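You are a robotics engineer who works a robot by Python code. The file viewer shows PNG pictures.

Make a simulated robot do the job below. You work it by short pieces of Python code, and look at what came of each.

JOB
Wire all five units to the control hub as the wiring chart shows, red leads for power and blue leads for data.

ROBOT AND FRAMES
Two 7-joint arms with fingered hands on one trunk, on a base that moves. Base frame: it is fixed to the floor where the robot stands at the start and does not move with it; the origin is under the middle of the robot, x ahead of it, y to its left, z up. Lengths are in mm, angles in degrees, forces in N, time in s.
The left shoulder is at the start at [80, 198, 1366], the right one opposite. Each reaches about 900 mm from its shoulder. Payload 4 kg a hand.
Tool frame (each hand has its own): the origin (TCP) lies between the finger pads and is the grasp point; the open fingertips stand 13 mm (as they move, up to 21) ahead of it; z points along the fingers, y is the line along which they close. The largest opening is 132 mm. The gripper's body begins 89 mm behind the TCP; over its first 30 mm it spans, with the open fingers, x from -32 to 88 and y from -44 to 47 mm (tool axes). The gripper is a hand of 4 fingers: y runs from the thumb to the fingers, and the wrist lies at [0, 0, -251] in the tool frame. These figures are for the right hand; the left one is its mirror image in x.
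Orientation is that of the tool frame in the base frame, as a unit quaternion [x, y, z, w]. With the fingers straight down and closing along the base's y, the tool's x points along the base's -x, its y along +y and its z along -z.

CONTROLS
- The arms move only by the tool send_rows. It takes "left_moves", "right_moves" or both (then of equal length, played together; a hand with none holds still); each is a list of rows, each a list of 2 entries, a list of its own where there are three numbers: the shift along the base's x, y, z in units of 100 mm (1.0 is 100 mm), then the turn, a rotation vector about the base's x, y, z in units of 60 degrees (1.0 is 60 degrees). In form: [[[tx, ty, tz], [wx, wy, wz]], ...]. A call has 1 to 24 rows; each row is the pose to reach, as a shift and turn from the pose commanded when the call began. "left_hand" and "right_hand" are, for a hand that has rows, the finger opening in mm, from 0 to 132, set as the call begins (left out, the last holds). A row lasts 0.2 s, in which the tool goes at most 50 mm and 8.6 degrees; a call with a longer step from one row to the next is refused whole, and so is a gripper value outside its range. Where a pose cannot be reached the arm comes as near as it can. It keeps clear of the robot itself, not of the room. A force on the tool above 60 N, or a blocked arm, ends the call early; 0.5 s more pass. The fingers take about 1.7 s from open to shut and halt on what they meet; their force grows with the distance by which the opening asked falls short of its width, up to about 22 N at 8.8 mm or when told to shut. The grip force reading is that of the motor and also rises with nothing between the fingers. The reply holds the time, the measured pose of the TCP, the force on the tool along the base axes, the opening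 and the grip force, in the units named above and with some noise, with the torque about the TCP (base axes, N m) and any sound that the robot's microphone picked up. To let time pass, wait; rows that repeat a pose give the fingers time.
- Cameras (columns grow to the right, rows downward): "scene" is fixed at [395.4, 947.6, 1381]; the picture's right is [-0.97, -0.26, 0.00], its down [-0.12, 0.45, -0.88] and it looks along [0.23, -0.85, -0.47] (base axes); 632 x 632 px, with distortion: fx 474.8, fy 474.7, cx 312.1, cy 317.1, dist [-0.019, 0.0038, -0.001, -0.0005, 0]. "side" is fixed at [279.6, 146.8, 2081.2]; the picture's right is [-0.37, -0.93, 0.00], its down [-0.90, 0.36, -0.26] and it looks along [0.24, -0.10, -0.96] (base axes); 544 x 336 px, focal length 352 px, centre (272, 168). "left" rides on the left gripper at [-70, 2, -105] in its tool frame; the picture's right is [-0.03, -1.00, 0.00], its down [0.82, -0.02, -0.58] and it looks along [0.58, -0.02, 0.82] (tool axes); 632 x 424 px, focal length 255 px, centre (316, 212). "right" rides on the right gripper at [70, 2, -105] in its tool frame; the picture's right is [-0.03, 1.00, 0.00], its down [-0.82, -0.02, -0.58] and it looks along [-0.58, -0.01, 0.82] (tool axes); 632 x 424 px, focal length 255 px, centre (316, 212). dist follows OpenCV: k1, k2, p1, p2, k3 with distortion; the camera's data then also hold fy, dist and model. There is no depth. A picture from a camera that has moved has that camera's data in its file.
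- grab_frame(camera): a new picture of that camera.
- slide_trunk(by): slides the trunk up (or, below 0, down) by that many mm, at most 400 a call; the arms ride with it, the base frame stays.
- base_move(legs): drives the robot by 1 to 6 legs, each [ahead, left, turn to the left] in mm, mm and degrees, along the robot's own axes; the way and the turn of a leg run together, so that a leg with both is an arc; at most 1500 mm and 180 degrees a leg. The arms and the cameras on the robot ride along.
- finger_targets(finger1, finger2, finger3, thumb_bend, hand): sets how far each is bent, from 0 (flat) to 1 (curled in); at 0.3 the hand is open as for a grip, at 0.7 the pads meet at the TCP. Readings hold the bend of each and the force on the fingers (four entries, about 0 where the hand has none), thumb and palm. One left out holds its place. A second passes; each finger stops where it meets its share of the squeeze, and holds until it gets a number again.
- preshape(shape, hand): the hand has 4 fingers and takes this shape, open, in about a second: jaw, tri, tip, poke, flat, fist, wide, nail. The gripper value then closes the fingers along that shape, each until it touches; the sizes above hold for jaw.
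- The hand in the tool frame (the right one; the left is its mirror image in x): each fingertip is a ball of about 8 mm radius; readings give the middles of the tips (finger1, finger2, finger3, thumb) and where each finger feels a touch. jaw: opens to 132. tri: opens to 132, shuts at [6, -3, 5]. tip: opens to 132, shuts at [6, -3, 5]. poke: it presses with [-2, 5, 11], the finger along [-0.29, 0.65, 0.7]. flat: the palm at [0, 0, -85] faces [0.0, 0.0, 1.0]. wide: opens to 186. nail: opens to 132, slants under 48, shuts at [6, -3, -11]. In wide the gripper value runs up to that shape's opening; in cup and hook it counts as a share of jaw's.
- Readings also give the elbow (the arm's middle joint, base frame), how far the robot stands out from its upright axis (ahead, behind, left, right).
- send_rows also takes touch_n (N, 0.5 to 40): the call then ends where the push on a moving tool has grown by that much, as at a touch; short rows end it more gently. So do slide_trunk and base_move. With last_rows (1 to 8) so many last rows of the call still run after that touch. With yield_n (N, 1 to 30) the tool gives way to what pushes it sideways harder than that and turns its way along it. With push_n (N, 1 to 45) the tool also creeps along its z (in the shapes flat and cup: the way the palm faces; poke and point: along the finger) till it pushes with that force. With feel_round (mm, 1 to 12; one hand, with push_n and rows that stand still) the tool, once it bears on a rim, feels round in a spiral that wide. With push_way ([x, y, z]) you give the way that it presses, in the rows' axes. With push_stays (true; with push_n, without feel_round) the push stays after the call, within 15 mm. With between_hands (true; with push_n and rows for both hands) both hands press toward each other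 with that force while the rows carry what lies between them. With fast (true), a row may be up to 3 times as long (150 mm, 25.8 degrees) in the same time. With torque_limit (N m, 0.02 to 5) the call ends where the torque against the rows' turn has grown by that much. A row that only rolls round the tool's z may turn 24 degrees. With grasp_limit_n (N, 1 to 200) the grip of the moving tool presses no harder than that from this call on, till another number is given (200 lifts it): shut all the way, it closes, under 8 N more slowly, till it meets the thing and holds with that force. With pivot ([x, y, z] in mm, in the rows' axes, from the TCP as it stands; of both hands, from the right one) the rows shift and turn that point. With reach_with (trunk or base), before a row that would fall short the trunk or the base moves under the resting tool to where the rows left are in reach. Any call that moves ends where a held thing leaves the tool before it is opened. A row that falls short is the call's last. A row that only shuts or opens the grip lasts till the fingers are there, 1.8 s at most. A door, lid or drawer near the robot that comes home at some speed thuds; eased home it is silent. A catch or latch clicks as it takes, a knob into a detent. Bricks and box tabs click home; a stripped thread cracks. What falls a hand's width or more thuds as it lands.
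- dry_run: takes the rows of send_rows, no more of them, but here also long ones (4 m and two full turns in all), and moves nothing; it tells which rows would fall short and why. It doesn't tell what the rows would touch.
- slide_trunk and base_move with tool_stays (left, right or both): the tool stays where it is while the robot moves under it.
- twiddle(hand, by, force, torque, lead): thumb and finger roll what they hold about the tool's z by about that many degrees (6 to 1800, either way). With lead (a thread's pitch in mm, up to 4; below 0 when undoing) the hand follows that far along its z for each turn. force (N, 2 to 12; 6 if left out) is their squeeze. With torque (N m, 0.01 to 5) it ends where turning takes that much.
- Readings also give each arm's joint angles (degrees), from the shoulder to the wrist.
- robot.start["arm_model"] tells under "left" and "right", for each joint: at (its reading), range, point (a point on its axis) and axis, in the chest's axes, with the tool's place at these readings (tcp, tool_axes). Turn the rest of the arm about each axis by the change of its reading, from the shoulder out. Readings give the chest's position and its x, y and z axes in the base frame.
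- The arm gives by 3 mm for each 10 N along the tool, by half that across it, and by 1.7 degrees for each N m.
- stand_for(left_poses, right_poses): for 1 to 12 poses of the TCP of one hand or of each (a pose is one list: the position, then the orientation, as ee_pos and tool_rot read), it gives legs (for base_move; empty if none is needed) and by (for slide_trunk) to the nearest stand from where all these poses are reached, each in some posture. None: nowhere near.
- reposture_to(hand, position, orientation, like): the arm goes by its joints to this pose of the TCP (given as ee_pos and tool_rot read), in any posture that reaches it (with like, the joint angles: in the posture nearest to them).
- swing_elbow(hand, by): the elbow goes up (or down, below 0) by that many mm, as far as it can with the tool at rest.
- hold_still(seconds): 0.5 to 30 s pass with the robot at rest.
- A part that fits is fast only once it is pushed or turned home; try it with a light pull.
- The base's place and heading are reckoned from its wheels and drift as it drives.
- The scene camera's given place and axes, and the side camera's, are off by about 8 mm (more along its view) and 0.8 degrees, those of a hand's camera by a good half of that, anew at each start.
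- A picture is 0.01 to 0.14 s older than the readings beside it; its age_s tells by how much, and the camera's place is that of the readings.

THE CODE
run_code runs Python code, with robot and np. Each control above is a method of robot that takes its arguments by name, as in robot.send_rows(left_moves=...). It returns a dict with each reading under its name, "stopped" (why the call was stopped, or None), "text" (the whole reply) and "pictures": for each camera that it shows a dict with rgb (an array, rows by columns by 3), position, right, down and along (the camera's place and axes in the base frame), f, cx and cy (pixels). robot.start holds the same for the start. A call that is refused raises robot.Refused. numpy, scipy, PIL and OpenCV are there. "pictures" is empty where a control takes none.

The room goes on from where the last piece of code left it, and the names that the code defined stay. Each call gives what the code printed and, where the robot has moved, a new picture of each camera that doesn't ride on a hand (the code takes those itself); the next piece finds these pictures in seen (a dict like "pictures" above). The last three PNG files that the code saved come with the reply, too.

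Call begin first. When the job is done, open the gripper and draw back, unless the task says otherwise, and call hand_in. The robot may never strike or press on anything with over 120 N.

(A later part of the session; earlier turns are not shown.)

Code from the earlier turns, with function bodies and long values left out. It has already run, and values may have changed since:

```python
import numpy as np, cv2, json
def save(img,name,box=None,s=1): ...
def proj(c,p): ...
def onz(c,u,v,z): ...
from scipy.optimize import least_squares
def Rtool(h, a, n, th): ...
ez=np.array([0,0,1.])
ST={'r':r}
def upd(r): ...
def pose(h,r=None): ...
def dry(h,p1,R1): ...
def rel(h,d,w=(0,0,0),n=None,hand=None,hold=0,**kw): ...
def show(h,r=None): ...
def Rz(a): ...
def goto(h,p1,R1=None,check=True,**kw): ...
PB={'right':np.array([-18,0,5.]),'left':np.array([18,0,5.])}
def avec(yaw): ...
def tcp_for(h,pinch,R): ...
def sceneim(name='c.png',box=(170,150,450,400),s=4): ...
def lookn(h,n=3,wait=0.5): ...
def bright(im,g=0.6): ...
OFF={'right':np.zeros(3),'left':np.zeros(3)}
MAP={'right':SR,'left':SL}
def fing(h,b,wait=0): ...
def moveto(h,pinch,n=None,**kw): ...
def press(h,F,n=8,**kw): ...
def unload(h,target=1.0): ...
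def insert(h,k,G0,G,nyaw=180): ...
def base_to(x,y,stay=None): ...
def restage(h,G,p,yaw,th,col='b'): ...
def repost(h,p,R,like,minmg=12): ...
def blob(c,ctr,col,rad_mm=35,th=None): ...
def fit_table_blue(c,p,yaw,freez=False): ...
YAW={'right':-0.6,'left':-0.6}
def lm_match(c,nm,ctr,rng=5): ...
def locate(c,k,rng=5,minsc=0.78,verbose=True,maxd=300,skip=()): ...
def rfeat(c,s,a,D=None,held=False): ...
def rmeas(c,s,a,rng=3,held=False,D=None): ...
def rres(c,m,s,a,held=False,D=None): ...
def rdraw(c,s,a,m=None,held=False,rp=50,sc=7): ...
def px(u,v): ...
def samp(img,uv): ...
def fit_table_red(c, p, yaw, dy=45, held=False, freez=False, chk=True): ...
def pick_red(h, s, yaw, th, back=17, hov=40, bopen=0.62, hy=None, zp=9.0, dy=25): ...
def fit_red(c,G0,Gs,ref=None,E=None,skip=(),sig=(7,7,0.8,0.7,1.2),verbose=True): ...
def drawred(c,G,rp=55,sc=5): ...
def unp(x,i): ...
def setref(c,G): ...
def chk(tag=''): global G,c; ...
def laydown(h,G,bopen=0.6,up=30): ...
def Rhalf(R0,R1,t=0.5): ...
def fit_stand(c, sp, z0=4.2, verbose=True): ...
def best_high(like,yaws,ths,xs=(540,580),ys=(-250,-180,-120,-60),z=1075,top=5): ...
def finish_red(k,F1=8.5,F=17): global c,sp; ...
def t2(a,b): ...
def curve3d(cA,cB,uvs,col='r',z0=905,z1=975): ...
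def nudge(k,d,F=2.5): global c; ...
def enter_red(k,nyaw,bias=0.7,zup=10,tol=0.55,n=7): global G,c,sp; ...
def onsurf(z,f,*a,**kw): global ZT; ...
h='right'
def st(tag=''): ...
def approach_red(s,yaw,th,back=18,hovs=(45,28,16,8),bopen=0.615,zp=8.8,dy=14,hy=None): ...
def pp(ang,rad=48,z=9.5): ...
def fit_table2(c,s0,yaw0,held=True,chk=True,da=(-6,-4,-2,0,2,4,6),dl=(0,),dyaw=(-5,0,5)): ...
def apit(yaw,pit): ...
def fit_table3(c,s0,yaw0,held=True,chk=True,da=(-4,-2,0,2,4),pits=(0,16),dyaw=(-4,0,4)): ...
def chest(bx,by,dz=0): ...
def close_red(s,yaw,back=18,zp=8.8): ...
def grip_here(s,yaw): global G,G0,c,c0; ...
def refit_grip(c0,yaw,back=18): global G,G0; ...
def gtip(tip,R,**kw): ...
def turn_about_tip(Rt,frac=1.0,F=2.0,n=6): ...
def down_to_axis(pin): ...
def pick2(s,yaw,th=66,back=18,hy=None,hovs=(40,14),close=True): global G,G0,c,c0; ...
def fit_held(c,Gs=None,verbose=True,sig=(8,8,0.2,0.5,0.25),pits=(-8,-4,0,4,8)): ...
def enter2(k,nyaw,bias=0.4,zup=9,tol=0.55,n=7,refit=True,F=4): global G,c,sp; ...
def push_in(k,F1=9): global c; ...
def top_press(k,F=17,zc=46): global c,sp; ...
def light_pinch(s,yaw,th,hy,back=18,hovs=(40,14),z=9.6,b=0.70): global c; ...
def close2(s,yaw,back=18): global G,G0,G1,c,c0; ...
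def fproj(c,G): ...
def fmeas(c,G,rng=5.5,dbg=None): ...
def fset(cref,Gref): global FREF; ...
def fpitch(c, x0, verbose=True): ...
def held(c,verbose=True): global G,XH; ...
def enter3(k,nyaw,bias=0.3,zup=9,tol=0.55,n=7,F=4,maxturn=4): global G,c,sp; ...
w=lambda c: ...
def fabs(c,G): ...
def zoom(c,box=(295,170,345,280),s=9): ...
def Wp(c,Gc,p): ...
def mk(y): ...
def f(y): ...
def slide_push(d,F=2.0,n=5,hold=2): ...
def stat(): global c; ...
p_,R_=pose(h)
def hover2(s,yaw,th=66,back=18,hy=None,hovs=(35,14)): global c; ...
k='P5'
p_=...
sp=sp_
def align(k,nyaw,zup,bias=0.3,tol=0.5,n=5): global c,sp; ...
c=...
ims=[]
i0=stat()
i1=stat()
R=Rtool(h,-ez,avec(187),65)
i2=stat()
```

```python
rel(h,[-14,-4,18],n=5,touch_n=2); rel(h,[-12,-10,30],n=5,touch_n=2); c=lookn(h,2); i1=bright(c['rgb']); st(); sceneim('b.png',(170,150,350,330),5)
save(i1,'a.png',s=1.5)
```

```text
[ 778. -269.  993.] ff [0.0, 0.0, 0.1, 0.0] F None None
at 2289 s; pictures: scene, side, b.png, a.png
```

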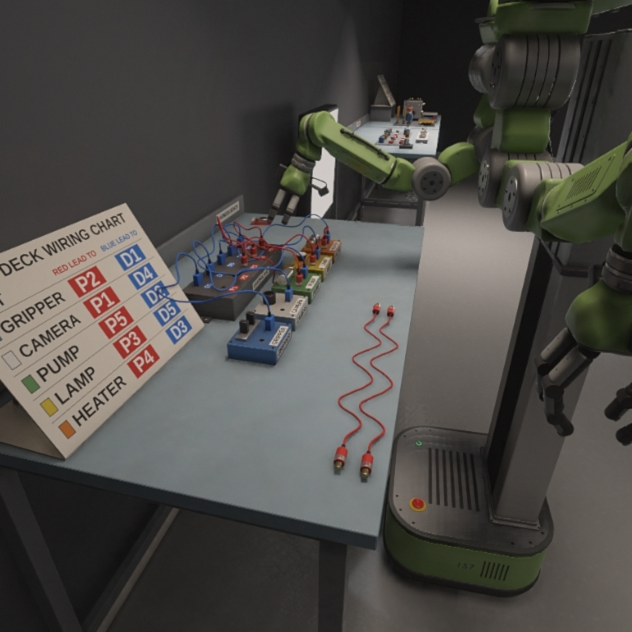

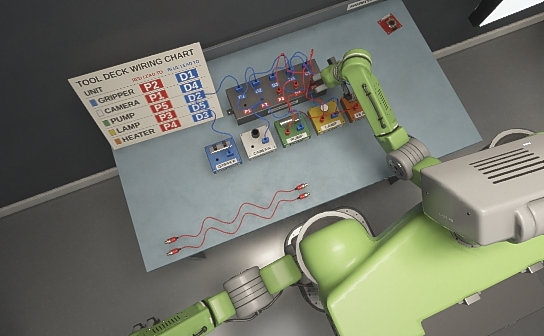

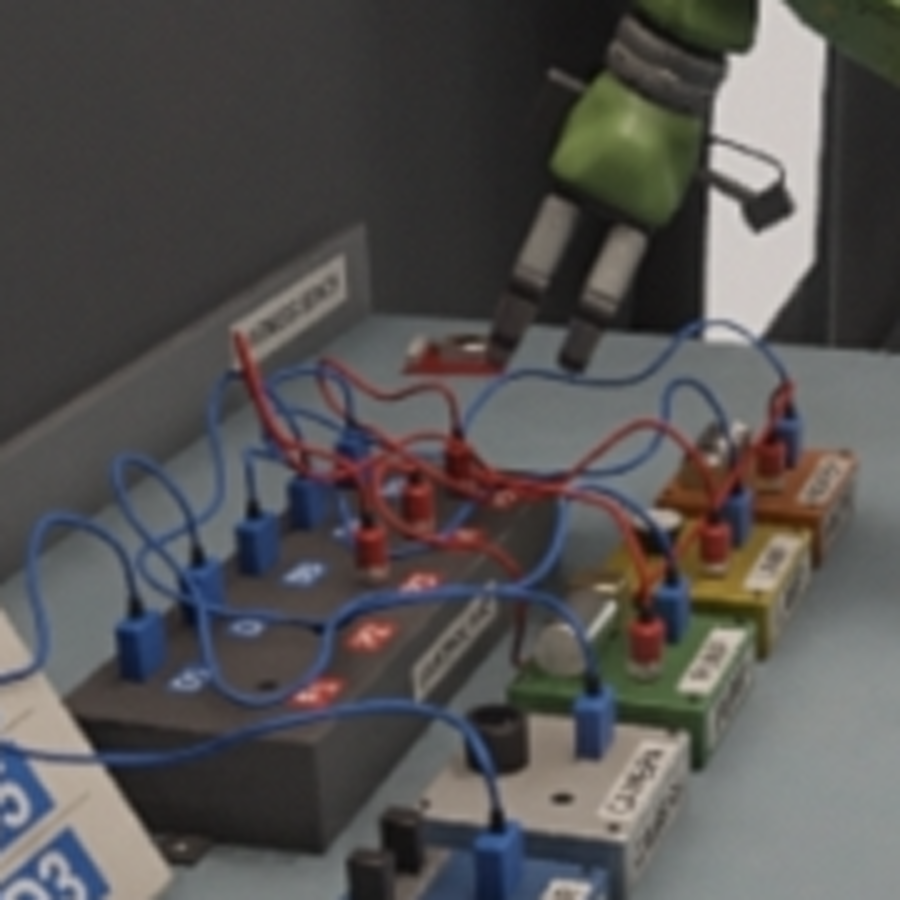

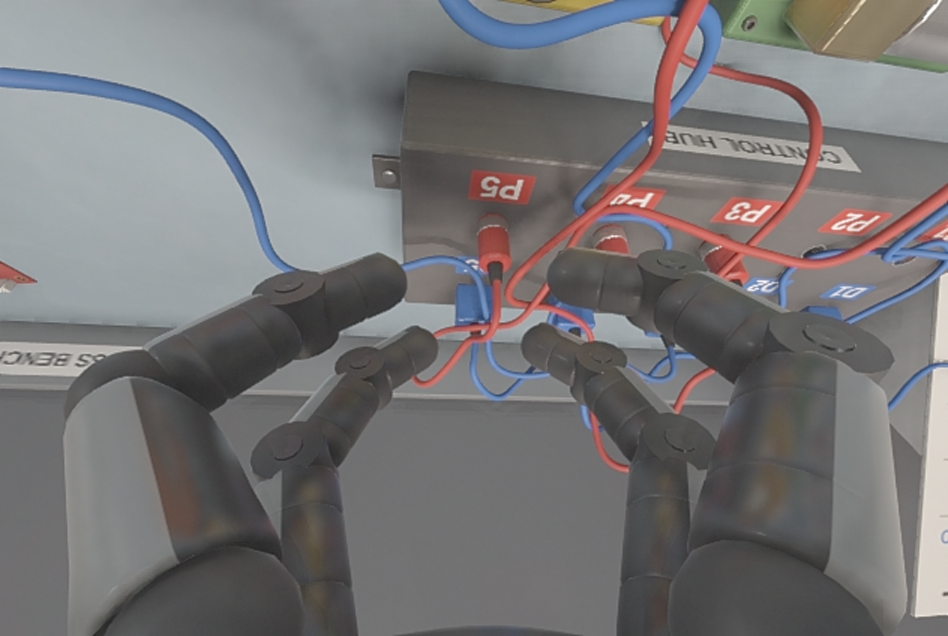

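```python
moveto(h,[780,-265,1085],touch_n=2)
R=Rtool(h,avec(178),ez,5); goto(h,tcp_for(h,[790,-250,1085],R),R)
base_to(180,60)
goto(h,tcp_for(h,[800,-50,1050],R),R); cA=lookn(h,2)
sp_,sy,ob=locate(cA,'P1',rng=12); print(sp_)
goto(h,tcp_for(h,[800,30,1050],R),R); cB=lookn(h,2)
sp_,sy,ob=locate(cB,'P1',rng=12); print(sp_); OFF[h]=sp_-MAP[h]['P1']; YAW[h]=sy
save(bright(cA['rgb']),'a.png',s=2); save(bright(cB['rgb']),'b.png',s=2)
```

```text
base [182.2, 55.2, -0.2] None ['stops so far: 1']
sock P1 off [  0.61 -33.15  -0.32  -2.5 ] LP3:0.93 LP4:0.87 res 0.2
[834.96   4.88 909.82]
sock P1 off [  2.09 -32.68  -0.35  -2.67] P1:0.93 LP3:0.96 LP4:0.88 res 0.2
[836.44   5.35 909.79]
at 2300 s; pictures: scene, side, a.png, b.png
```

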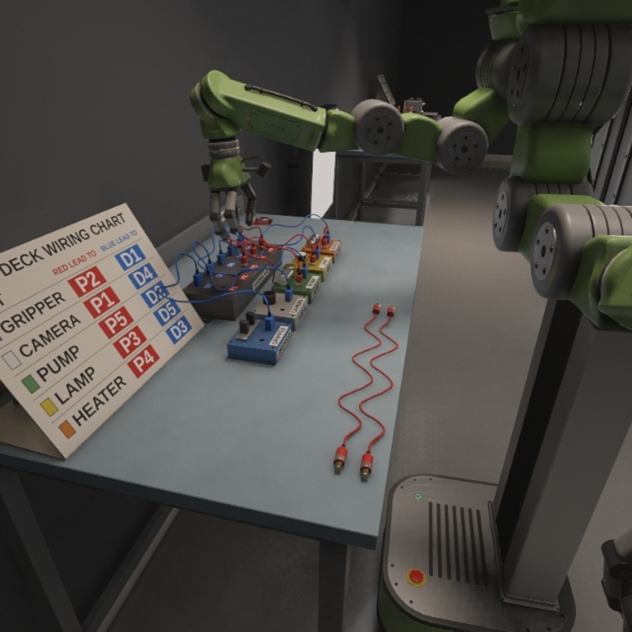

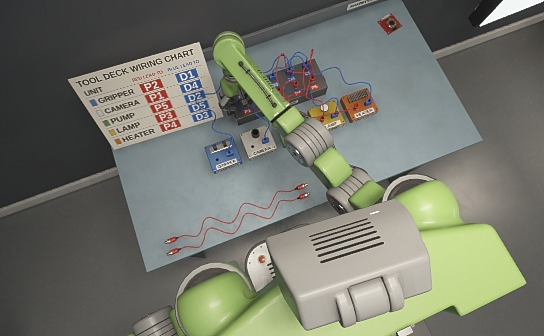

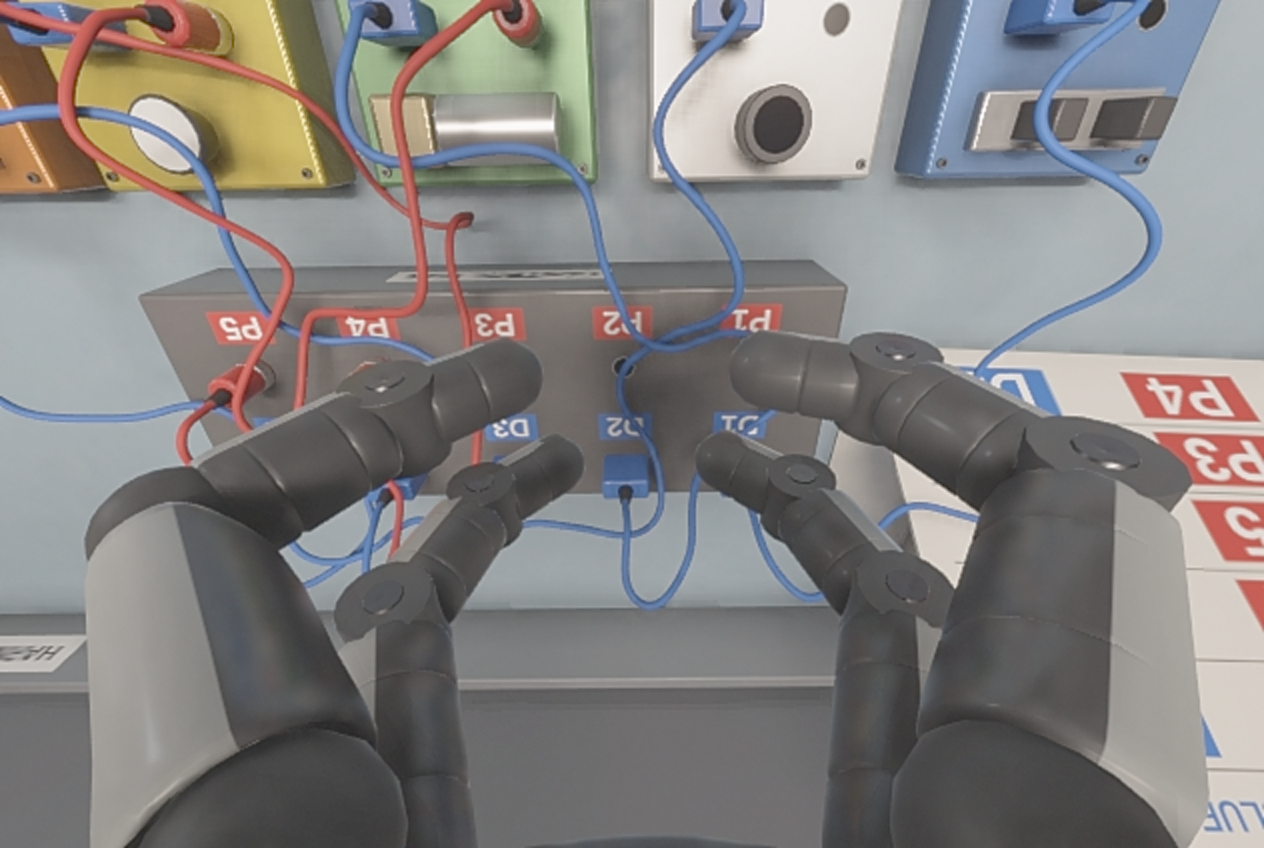

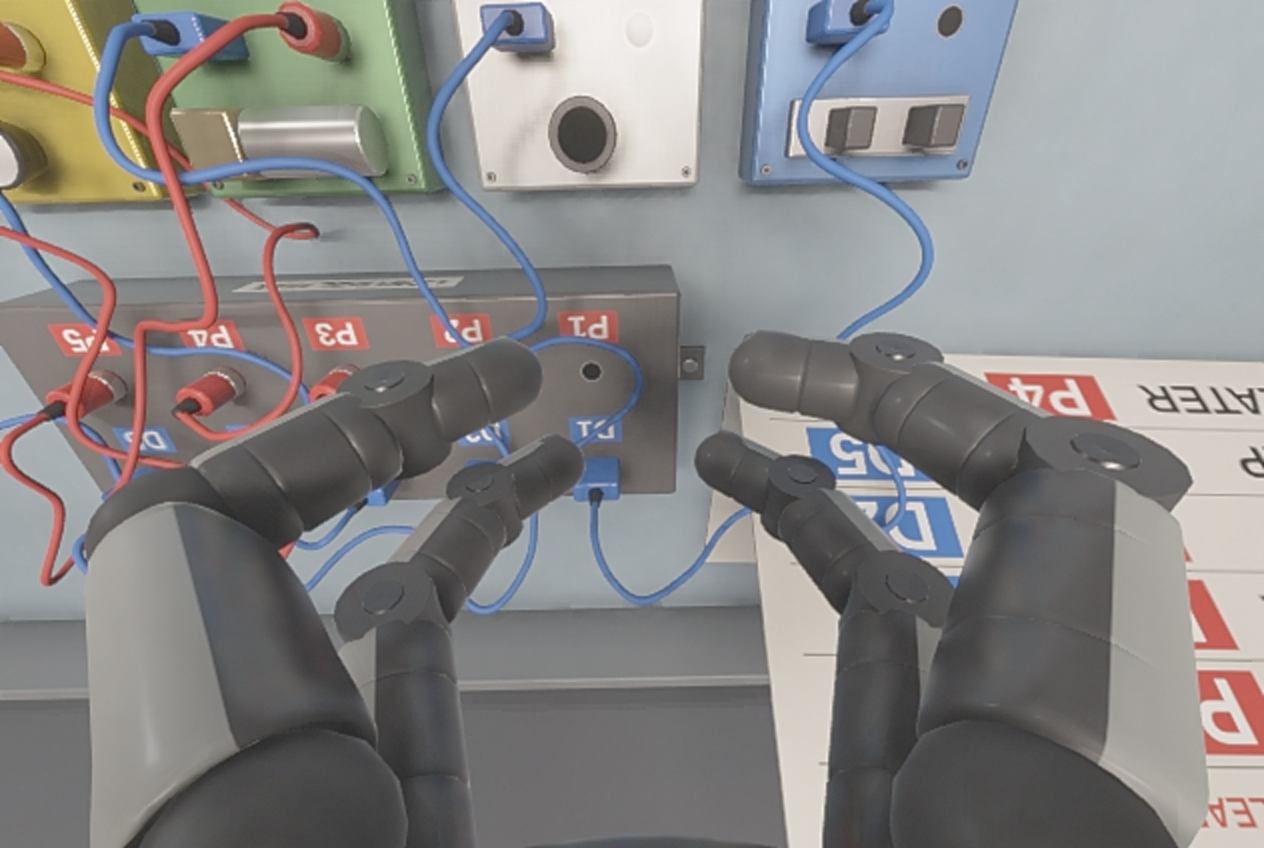

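```python
goto(h,tcp_for(h,[865,10,1075],R),R); cB=lookn(h,3)
goto(h,tcp_for(h,[865,-75,1075],R),R); cA=lookn(h,3)
sp_,sy,ob=locate(cA,'P1',rng=8); print(sp_); sp_,sy,ob=locate(cB,'P1',rng=8); print(sp_)
def gridim(c,box,s):
    im=cv2.resize(bright(c['rgb'])[box[1]:box[3],box[0]:box[2]],None,fx=s,fy=s,interpolation=cv2.INTER_CUBIC).copy()
    for u in range((box[0]//20+1)*20,box[2],20): cv2.putText(im,str(u),(int((u-box[0]+.5)*s)-12,12),0,0.4,(255,255,0),1)
    for v in range((box[1]//20+1)*20,box[3],20):
        cv2.putText(im,str(v),(2,int((v-box[1]+.5)*s)+4),0,0.4,(255,255,0),1)
        for u in range((box[0]//20+1)*20,box[2],20): cv2.drawMarker(im,(int((u-box[0]+.5)*s),int((v-box[1]+.5)*s)),(255,255,0),0,5,1)
    return im
save(gridim(cA,(240,20,480,240),5),'a.png'); save(gridim(cB,(140,20,380,240),5),'b.png')
```

```text
sock P1 off [  1.49 -33.11   0.28  -2.66] P1:0.97 LP1:0.85 LP3:0.93 LD3:0.94 LP4:0.86 LD4:0.89 res 0.3
[835.84   4.92 910.42]
sock P1 off [  1.69 -33.21  -0.15  -2.65] P1:0.98 LP3:0.94 LD3:0.93 LP4:0.87 LD4:0.87 res 0.1
[836.04   4.82 909.99]
at 2303 s; pictures: scene, side, a.png, b.png
```

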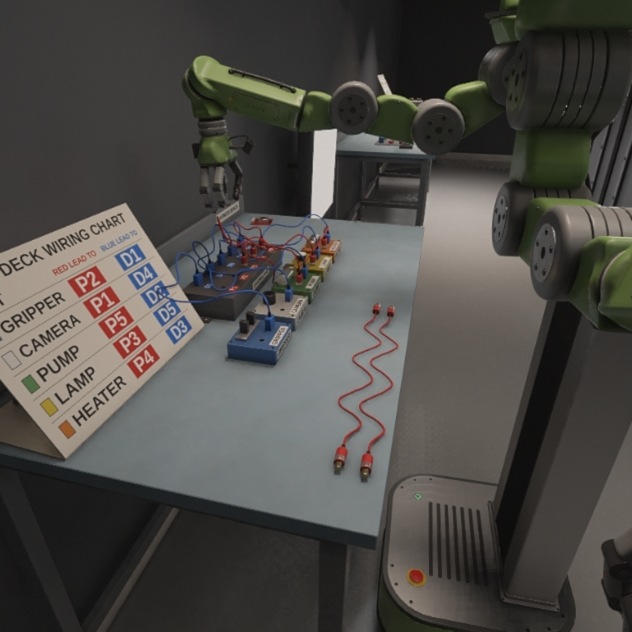

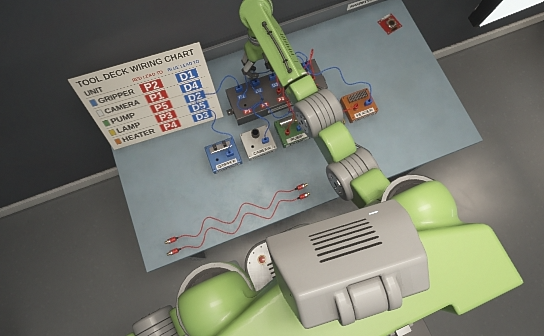

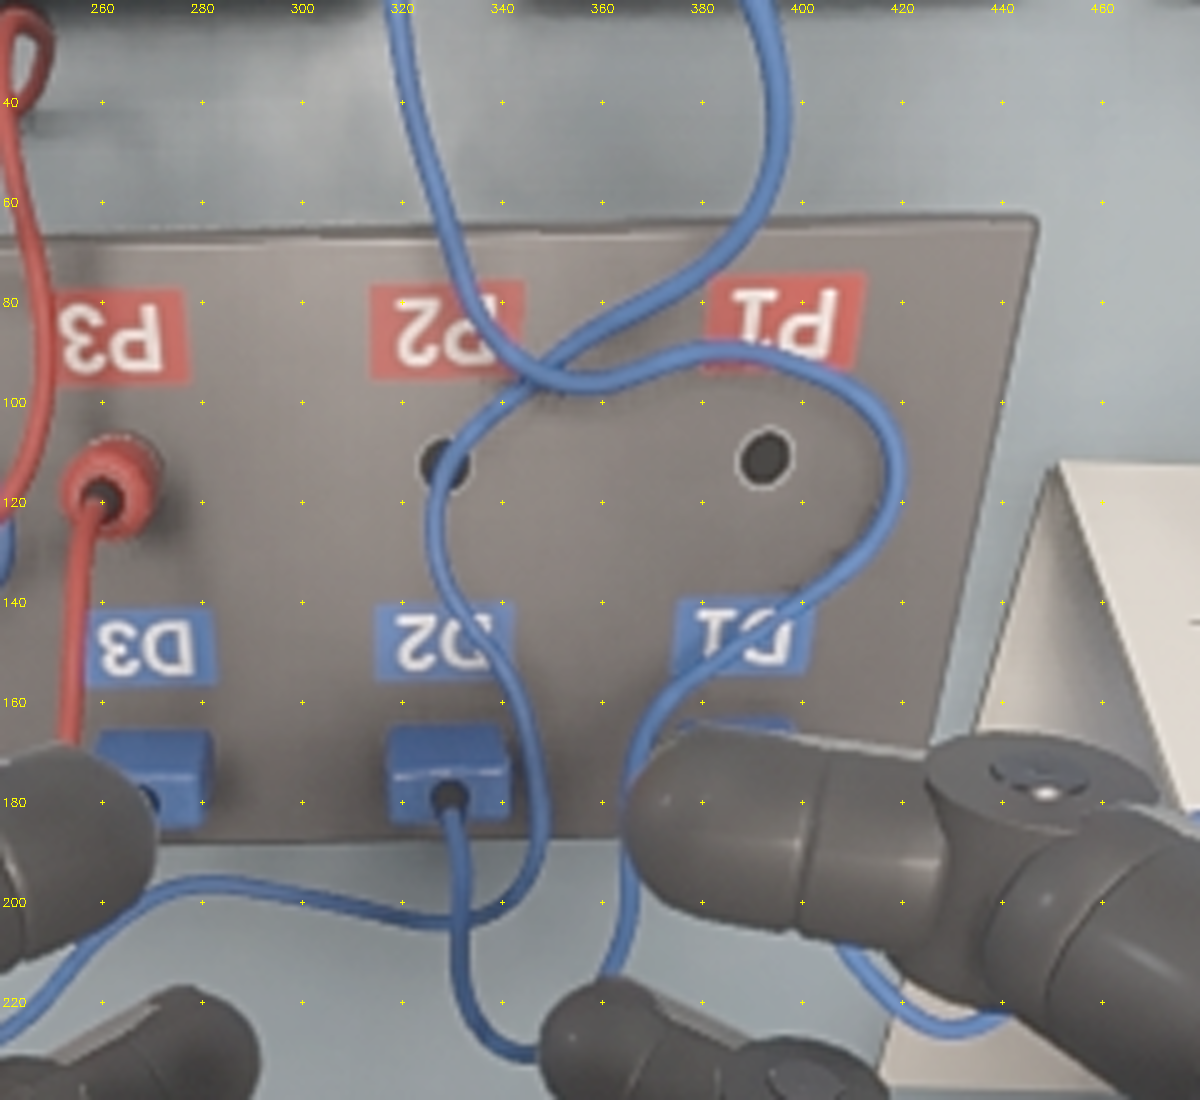

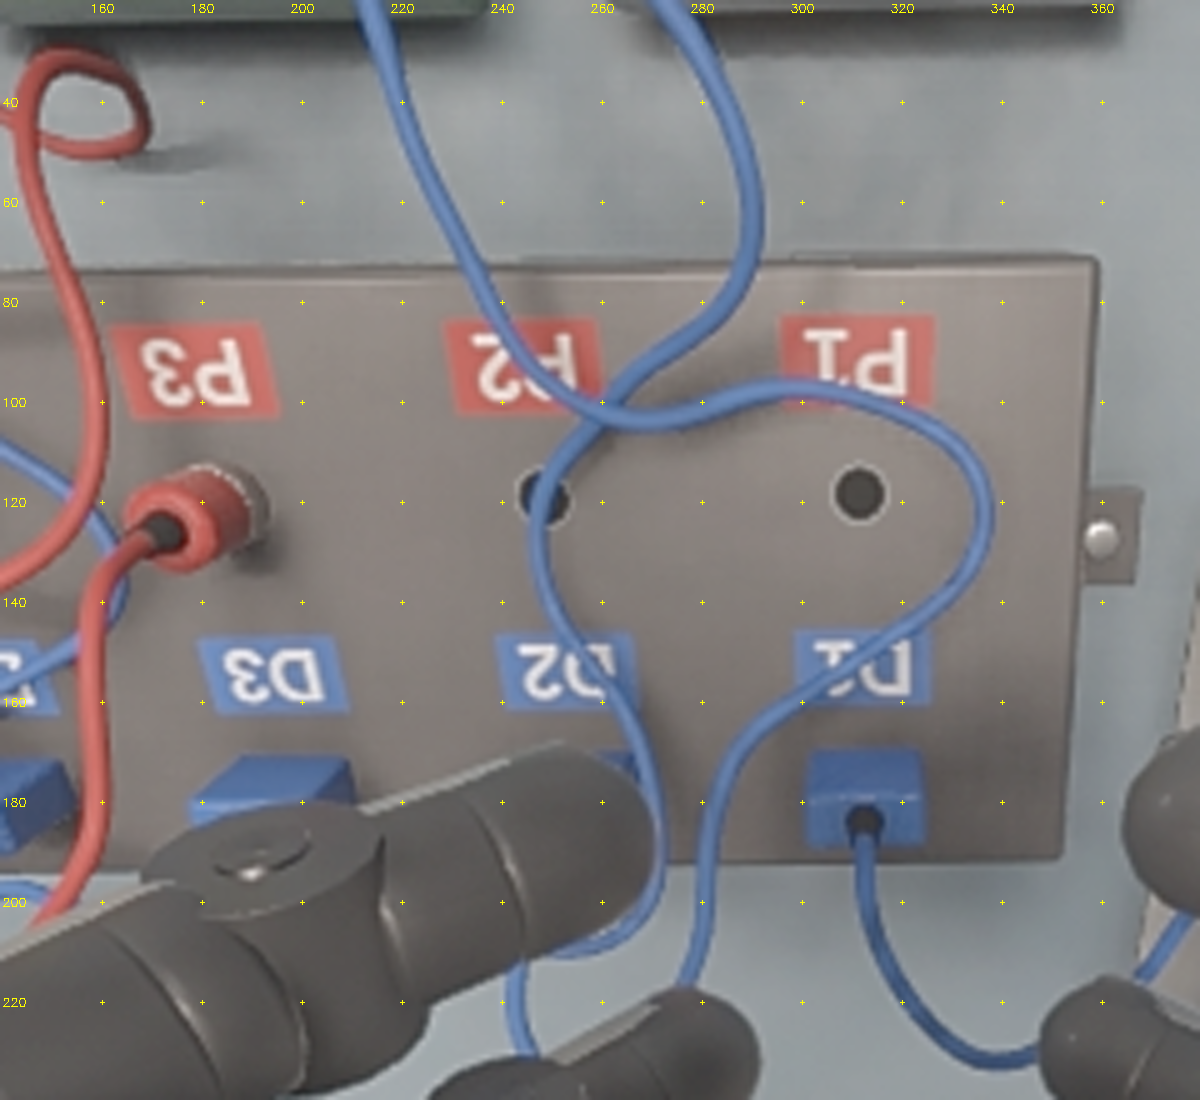

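```python
P1=sp_.copy(); OFF[h]=P1-MAP[h]['P1']; YAW[h]=sy; P2=P1+Rz(sy)@(MAP[h]['P2']-MAP[h]['P1']); print(P1,P2)
def tri(cA,uvA,cB,uvB):
    f=lambda p: np.r_[np.ravel(proj(cA,p))-uvA,np.ravel(proj(cB,p))-uvB]
    o=least_squares(f,onz(cA,*uvA,920)); return o.x,np.abs(o.fun).max()
camA=[(392,20),(395,40),(392,60),(381,72),(362,84),(340,100),(328,115),(327,130),(334,145),(343,160),(347,180),(344,195)]
camB=[(272,20),(284,40),(289,62),(284,80),(271,91),(254,107),(247,123),(249,138),(257,152),(267,167),(271,187),(268,201)]
pmpA=[(319,20),(322,40),(328,60),(334,80),(344,92),(356,96),(385,90),(410,97),(419,113),(412,131),(392,146),(372,160),(366,175)]
pmpB=[(214,22),(220,44),(229,65),(240,87),(253,99),(267,103),(298,97),(326,104),(336,121),(329,139),(310,153),(288,168),(282,182)]
for nm,A_,B_ in (('cam',camA,camB),('pump',pmpA,pmpB)):
    print(nm)
    for a_,b_ in zip(A_,B_):
        p,e=tri(cA,np.array(a_,float),cB,np.array(b_,float)); print((p-P2).round(0),round(e,1))
```

```text
[836.04   4.82 909.99] [833.03 -60.98 909.99]
cam
[-71.  44.  58.] 5.2
[-60.  50.  47.] 4.8
[-46.  51.  38.] 3.4
[-35.  45.  30.] 0.0
[-26.  31.  20.] 0.3
[-13.  11.  13.] 0.0
[ 2. -1.  5.] 0.8
[18. -2.  2.] 0.9
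[33.  4.  6.] 0.5
[49. 14. 10.] 0.6
[68. 17. 20.] 0.6
[82. 13. 28.] 0.2
pump
[-77.  -6.  29.] 3.6
[-63.  -4.  30.] 2.3
[-48.   0.  31.] 1.5
[-32.   5.  27.] 0.3
[-21.  14.  24.] 0.1
[-17.  25.  19.] 0.1
[-19.  54.  10.] 0.2
[-10.  81.   3.] 0.2
[ 5. 91.  7.] 0.4
[21. 83. 17.] 0.6
[33. 63. 21.] 0.2
[42. 40. 35.] 0.9
[54. 33. 42.] 0.4
at 2303 s; pictures: none, as the robot has not moved
```

```python
fing(h,0.62,0.5); ft=np.array(ST['r'][h+'_fingertips'])
R=Rtool(h,avec(178),ez,22); w=(R@(ft-PB[h]).T).T; print(w.round(1))
iM=1 if w[1,1]<w[2,1] else 2; TM=ft[iM]
goto(h,P2+[3,-16,120]-R@TM,R,step=20)
goto(h,P2+[3,-16,55]-R@TM,R,step=12,touch_n=2); c=lookn(h,2); sp_,sy,ob=locate(c,'P1',rng=6); P1=sp_.copy(); OFF[h]=P1-MAP[h]['P1']; P2=P1+Rz(sy)@(MAP[h]['P2']-MAP[h]['P1'])
goto(h,P2+[3,-16,22]-R@TM,R,step=8,touch_n=1.5); c=lookn(h,2); show(h); p_,R_=pose(h); print(p_+R_@TM-P2)
save(bright(c['rgb']),'a.png',s=2); sceneim('c.png',(170,170,330,330),5)
```

```text
[[-26.3  27.6  28.2]
 [  1.2  21.1  -0.3]
 [ -0.  -21.1  -0.1]
 [-28.8 -26.6  28.3]]
Traceback (most recent call last):
  File "code313", line 4, in <module>
    goto(h,P2+[3,-16,120]-R@TM,R,step=20)
    ~~~~^^^^^^^^^^^^^^^^^^^^^^^^^^^^^^^^^
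  File "code14", line 16, in goto
    if not t.startswith('every'): raise RuntimeError('dry: '+t)
                                  ^^^^^^^^^^^^^^^^^^^^^^^^^^^^^
RuntimeError: dry: right hand would fall short: row 3 (row 3: the arm is stretched; short by 15.0 mm and 5.0 degrees; no clear posture reaches the last pose from here; it does with the base 141.0 mm ahead and -141.0 to the left; it does with the tool turned by [-1.0, -15.0, 0.0] degrees about the base axes; with reach_with the robot looks for a place from which the rows are in reach)
right fingertips at the last pose, as now bent (base frame): [[809.0, -27.0, 1058.0], [837.0, -34.0, 1030.0], [835.0, -76.0, 1030.0], [807.0, -81.0, 1058.0]]
at 2304 s; pictures: scene, side
```

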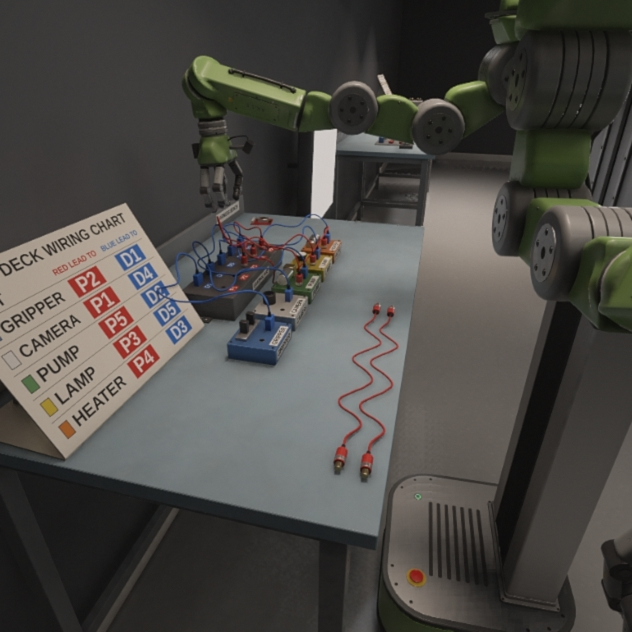

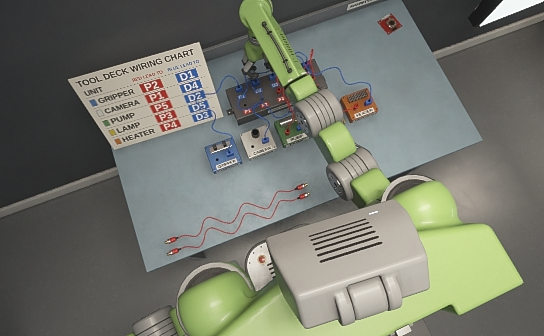

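```python
for th in (18,14,10,6):
    R=Rtool(h,avec(178),ez,th)
    print(th,[dry(h,P2+d-R@TM,R)['text'][:60] for d in ([3,-16,100],[3,-16,9],[6,30,9])])
print(ST['r']['text'][-900:])
```

```text
18 ['every row is in reach\nright fingertips at the last pose, as ', 'right hand would fall short: row 3, 4 (row 3: the arm is str', 'right hand would fall short: row 3, 4 (row 3: the arm is str']
14 ['every row is in reach\nright fingertips at the last pose, as ', 'right hand would fall short: row 4 (row 4: the arm is stretc', 'right hand would fall short: row 4 (row 4: the arm is stretc']
10 ['every row is in reach\nright fingertips at the last pose, as ', 'every row is in reach\nright fingertips at the last pose, as ', 'every row is in reach\nright fingertips at the last pose, as ']
6 ['every row is in reach\nright fingertips at the last pose, as ', 'every row is in reach\nright fingertips at the last pose, as ', 'every row is in reach\nright fingertips at the last pose, as ']
les: [94.4, 6.4, 76.7, 32.8, 112.5, 156.6, 18.0]
left_elbow: [252.1, 441.1, 1201.7]
right_ee_pos: [846.8, -73.8, 1082.4]
right_tool_rot: [0.018, 0.999, 0.0, -0.039]
right_wrist_force: [0.1, 0.2, -0.7]
right_mean force: [-0.21, -0.13, 0.21]
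right_wrist_torque: [-0.02, 0.03, 0.0]
right_opening: 39.0
right_gripper_force: 0.0
right_shape: fingers
right_bend: [0.63, 0.62, 0.62, 0.4]
right_finger forces: [0.1, 0.0, 0.0, 0.0, 0.0, 0.1]
right_fingertips: [[17.8, 26.7, -11.0], [-18.5, 21.1, 5.1], [-18.7, -21.1, 4.8], [18.4, -27.6, -10.8]]
right_joint angles: [-6.5, 54.1, 35.1, 16.1, 56.0, -141.8, -26.3]
right_elbow: [563.3, -107.3, 1285.1]
trunk travel left (down, up): [-761.0, 79.0]
robot x, y, heading: [182.2, 55.0, -0.2]
stands out: [748.0, 275.0, 734.0, 275.0]
chest position: [184.6, 59.1, 1352.3]
chest axes: [[1.0, -0.006, -0.002], [0.006, 1.0, -0.0015], [0.002, 0.0015, 1.0]]
stops so far: 1
at 2304 s; pictures: scene, side
```

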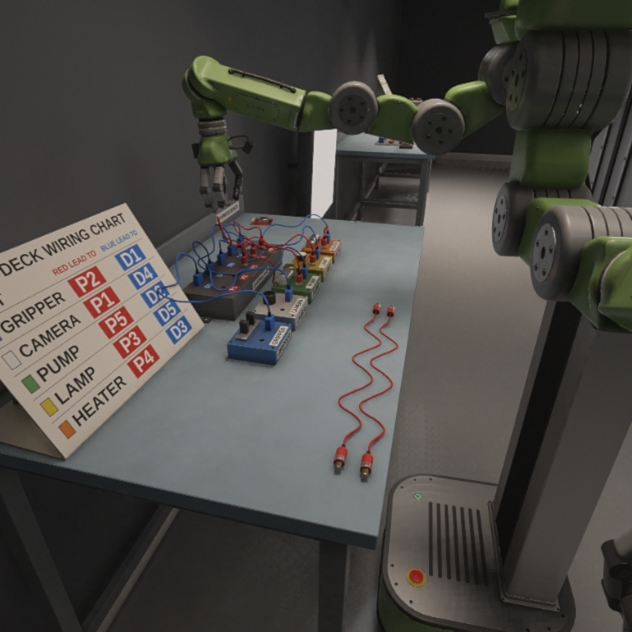

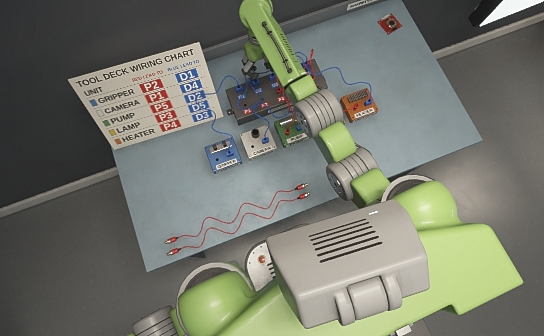

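```python
R=Rtool(h,avec(178),ez,10)
goto(h,P2+[3,-16,120]-R@TM,R,step=20)
goto(h,P2+[3,-16,55]-R@TM,R,step=12,touch_n=2); c=lookn(h,2); sp_,sy,ob=locate(c,'P1',rng=6); P1=sp_.copy(); OFF[h]=P1-MAP[h]['P1']; P2=P1+Rz(sy)@(MAP[h]['P2']-MAP[h]['P1'])
goto(h,P2+[3,-16,20]-R@TM,R,step=8,touch_n=1.5); c=lookn(h,2); show(h); p_,R_=pose(h); print(p_+R_@TM-P2)
save(bright(c['rgb']),'a.png',s=2); sceneim('c.png',(170,170,330,330),5)
```

```text
sock P1 off [  1.03 -31.97  -1.87  -2.75] LP1:0.86 LP3:0.92 LP4:0.88 res 0.5
right [818.0, -54.7, 937.1] F [-0.1, 0.1, -0.8] open 39.0 ff [0.0, 0.1, 0.1, 0.1, 0.0, 0.1] q [-8.3, 50.0, 19.0, 22.6, 46.3, -126.3, -35.1] elb [552.5, -98.5, 1213.7] ['stops so far: 1']
[  2.52 -16.73  20.93]
at 2311 s; pictures: scene, side, a.png, c.png
```

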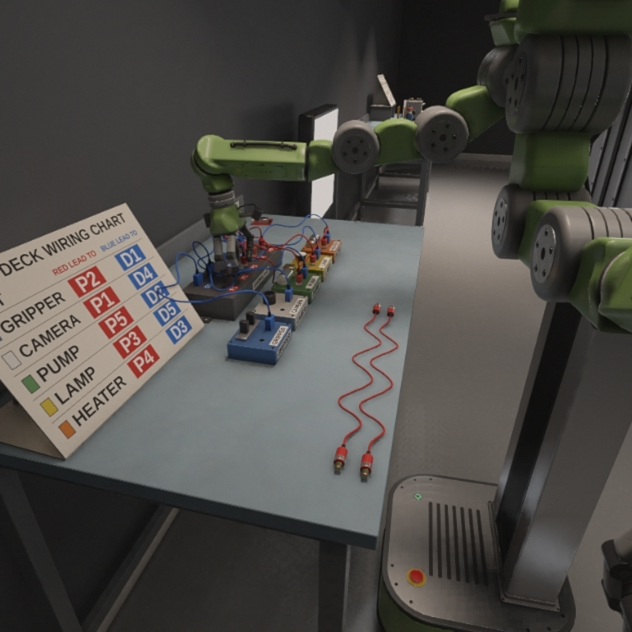

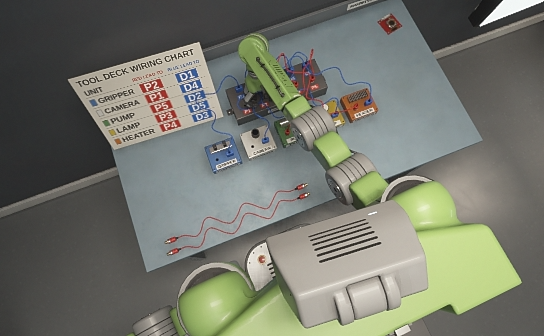

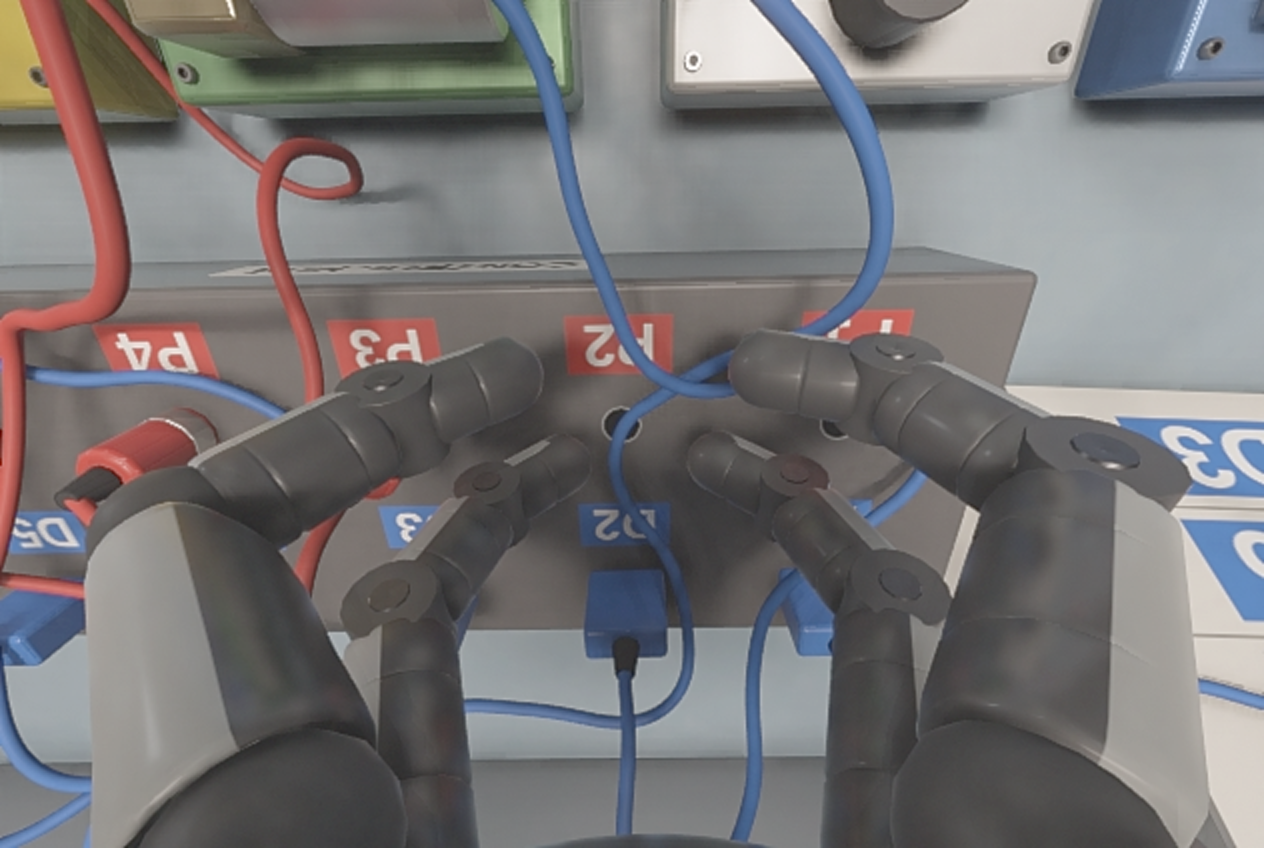

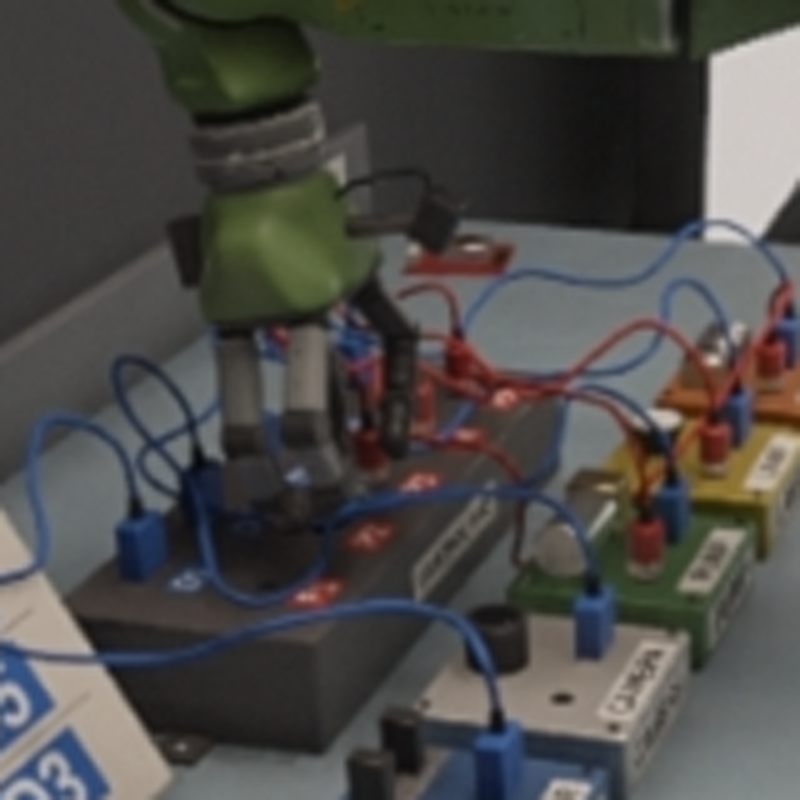

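```python
r=rel(h,[0,2,-15],n=10,touch_n=1.2); p_,R_=pose(h); print(p_+R_@TM-P2,r[h+'_finger forces'])
rel(h,[0,0,1.3],n=1); upd(robot.hold_still(seconds=0.5)); p_,R_=pose(h); print(p_+R_@TM-P2,ST['r'][h+'_finger forces'])
r=rel(h,[1,20,0],n=8,touch_n=2); c=lookn(h,1); i1=bright(c['rgb'])
r=rel(h,[1,20,0],n=8,touch_n=2); c=lookn(h,1); i2=bright(c['rgb']); p_,R_=pose(h); print(p_+R_@TM-P2,ST['r'][h+'_finger forces'])
save(np.vstack([i1[60:380],i2[60:380]]),'a.png',s=1.8)
```

```text
STOPPED stopped in row 8 (right hand): the force on the tool changed by as much as was asked; the commanded pose now lies on the row's line, as far along as the tool got
[  3.23 -16.24  12.17] [0.1, 0.4, 0.8, 0.1, 0.1, 0.0]
STOPPED stopped in row 1 (right hand): the held thing left the tool; the commanded pose is now the measured one
[  3.42 -15.93  12.33] [0.0, 0.0, 0.0, 0.0, 0.1, 0.0]
STOPPED stopped in row 7 (right hand): the force on the tool changed by as much as was asked; the commanded pose now lies on the row's line, as far along as the tool got
[ 4.82 19.57 12.53] [0.1, 0.1, 0.1, 0.0, 0.0, 0.1]
at 2320 s; pictures: scene, side, a.png
```

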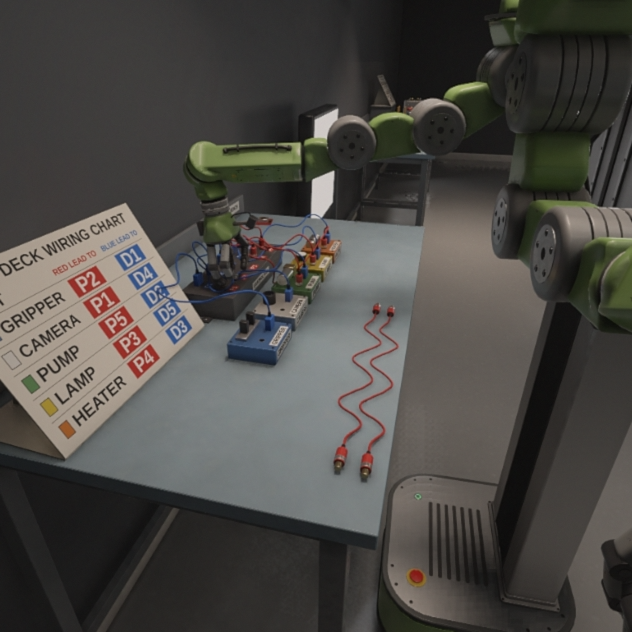

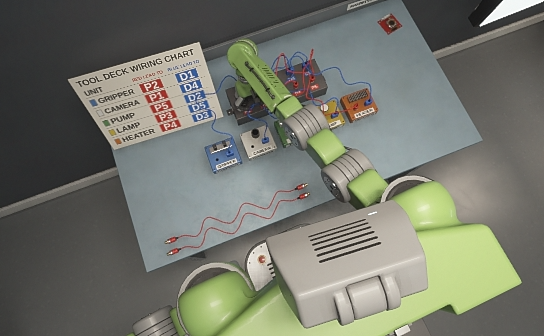

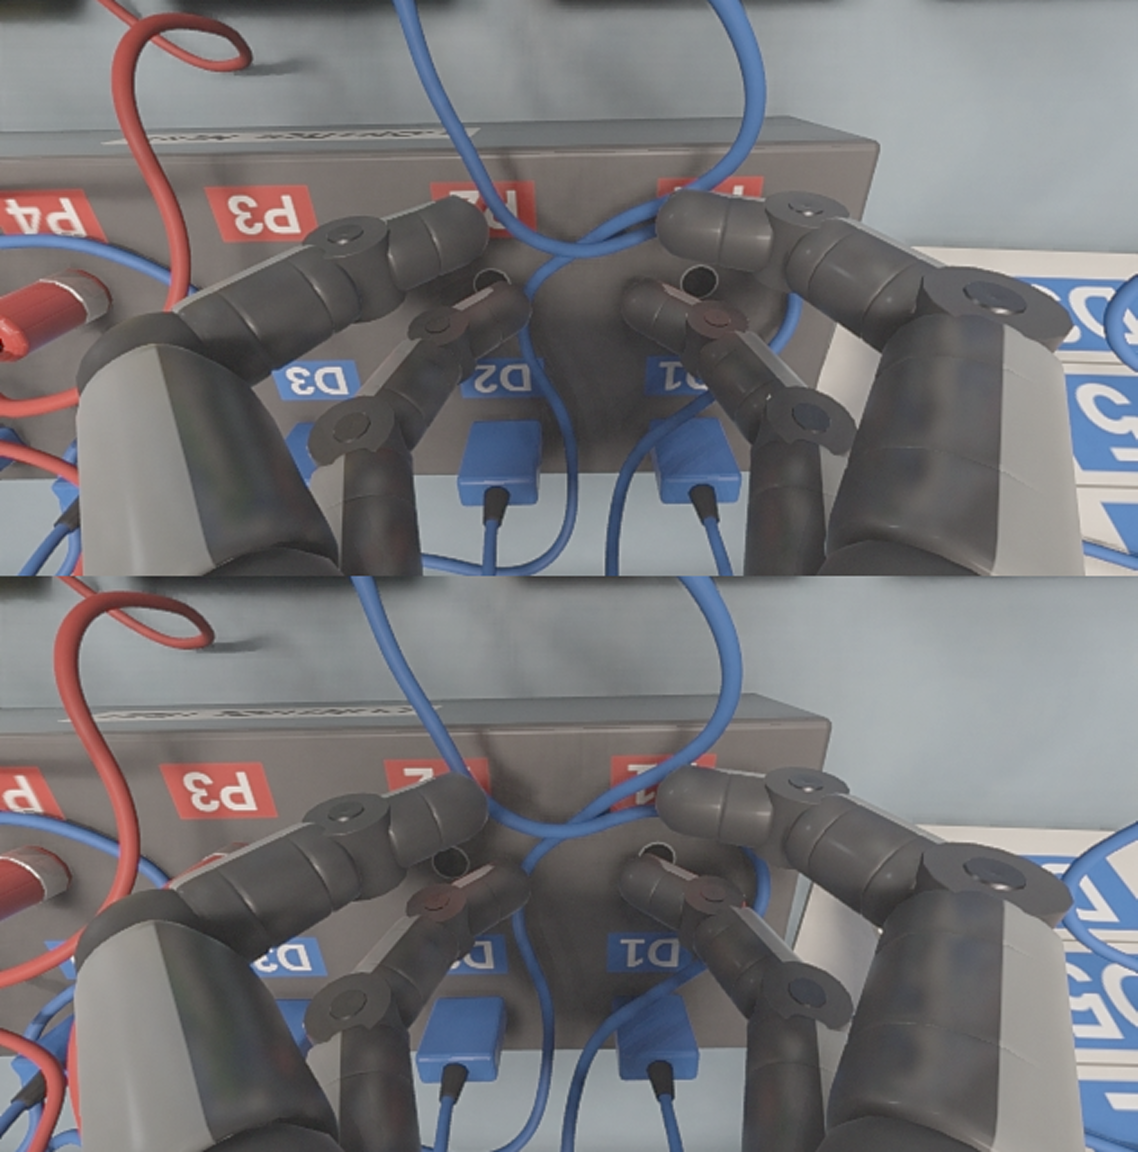

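```python
upd(robot.hold_still(seconds=2)); print(ST['r'][h+'_mean force'])
r=rel(h,[0,-18,1],n=8); c=lookn(h,1); i1=bright(c['rgb'])
r=rel(h,[0,0,30],n=5,touch_n=2); r=rel(h,[15,0,50],n=5); upd(robot.hold_still(seconds=2)); c=lookn(h,1); i2=bright(c['rgb'])
save(np.vstack([i1[60:380],i2[20:340]]),'a.png',s=1.8)
```

```text
[-0.01, -0.15, 0.17]
at 2330 s; pictures: scene, side, a.png
```

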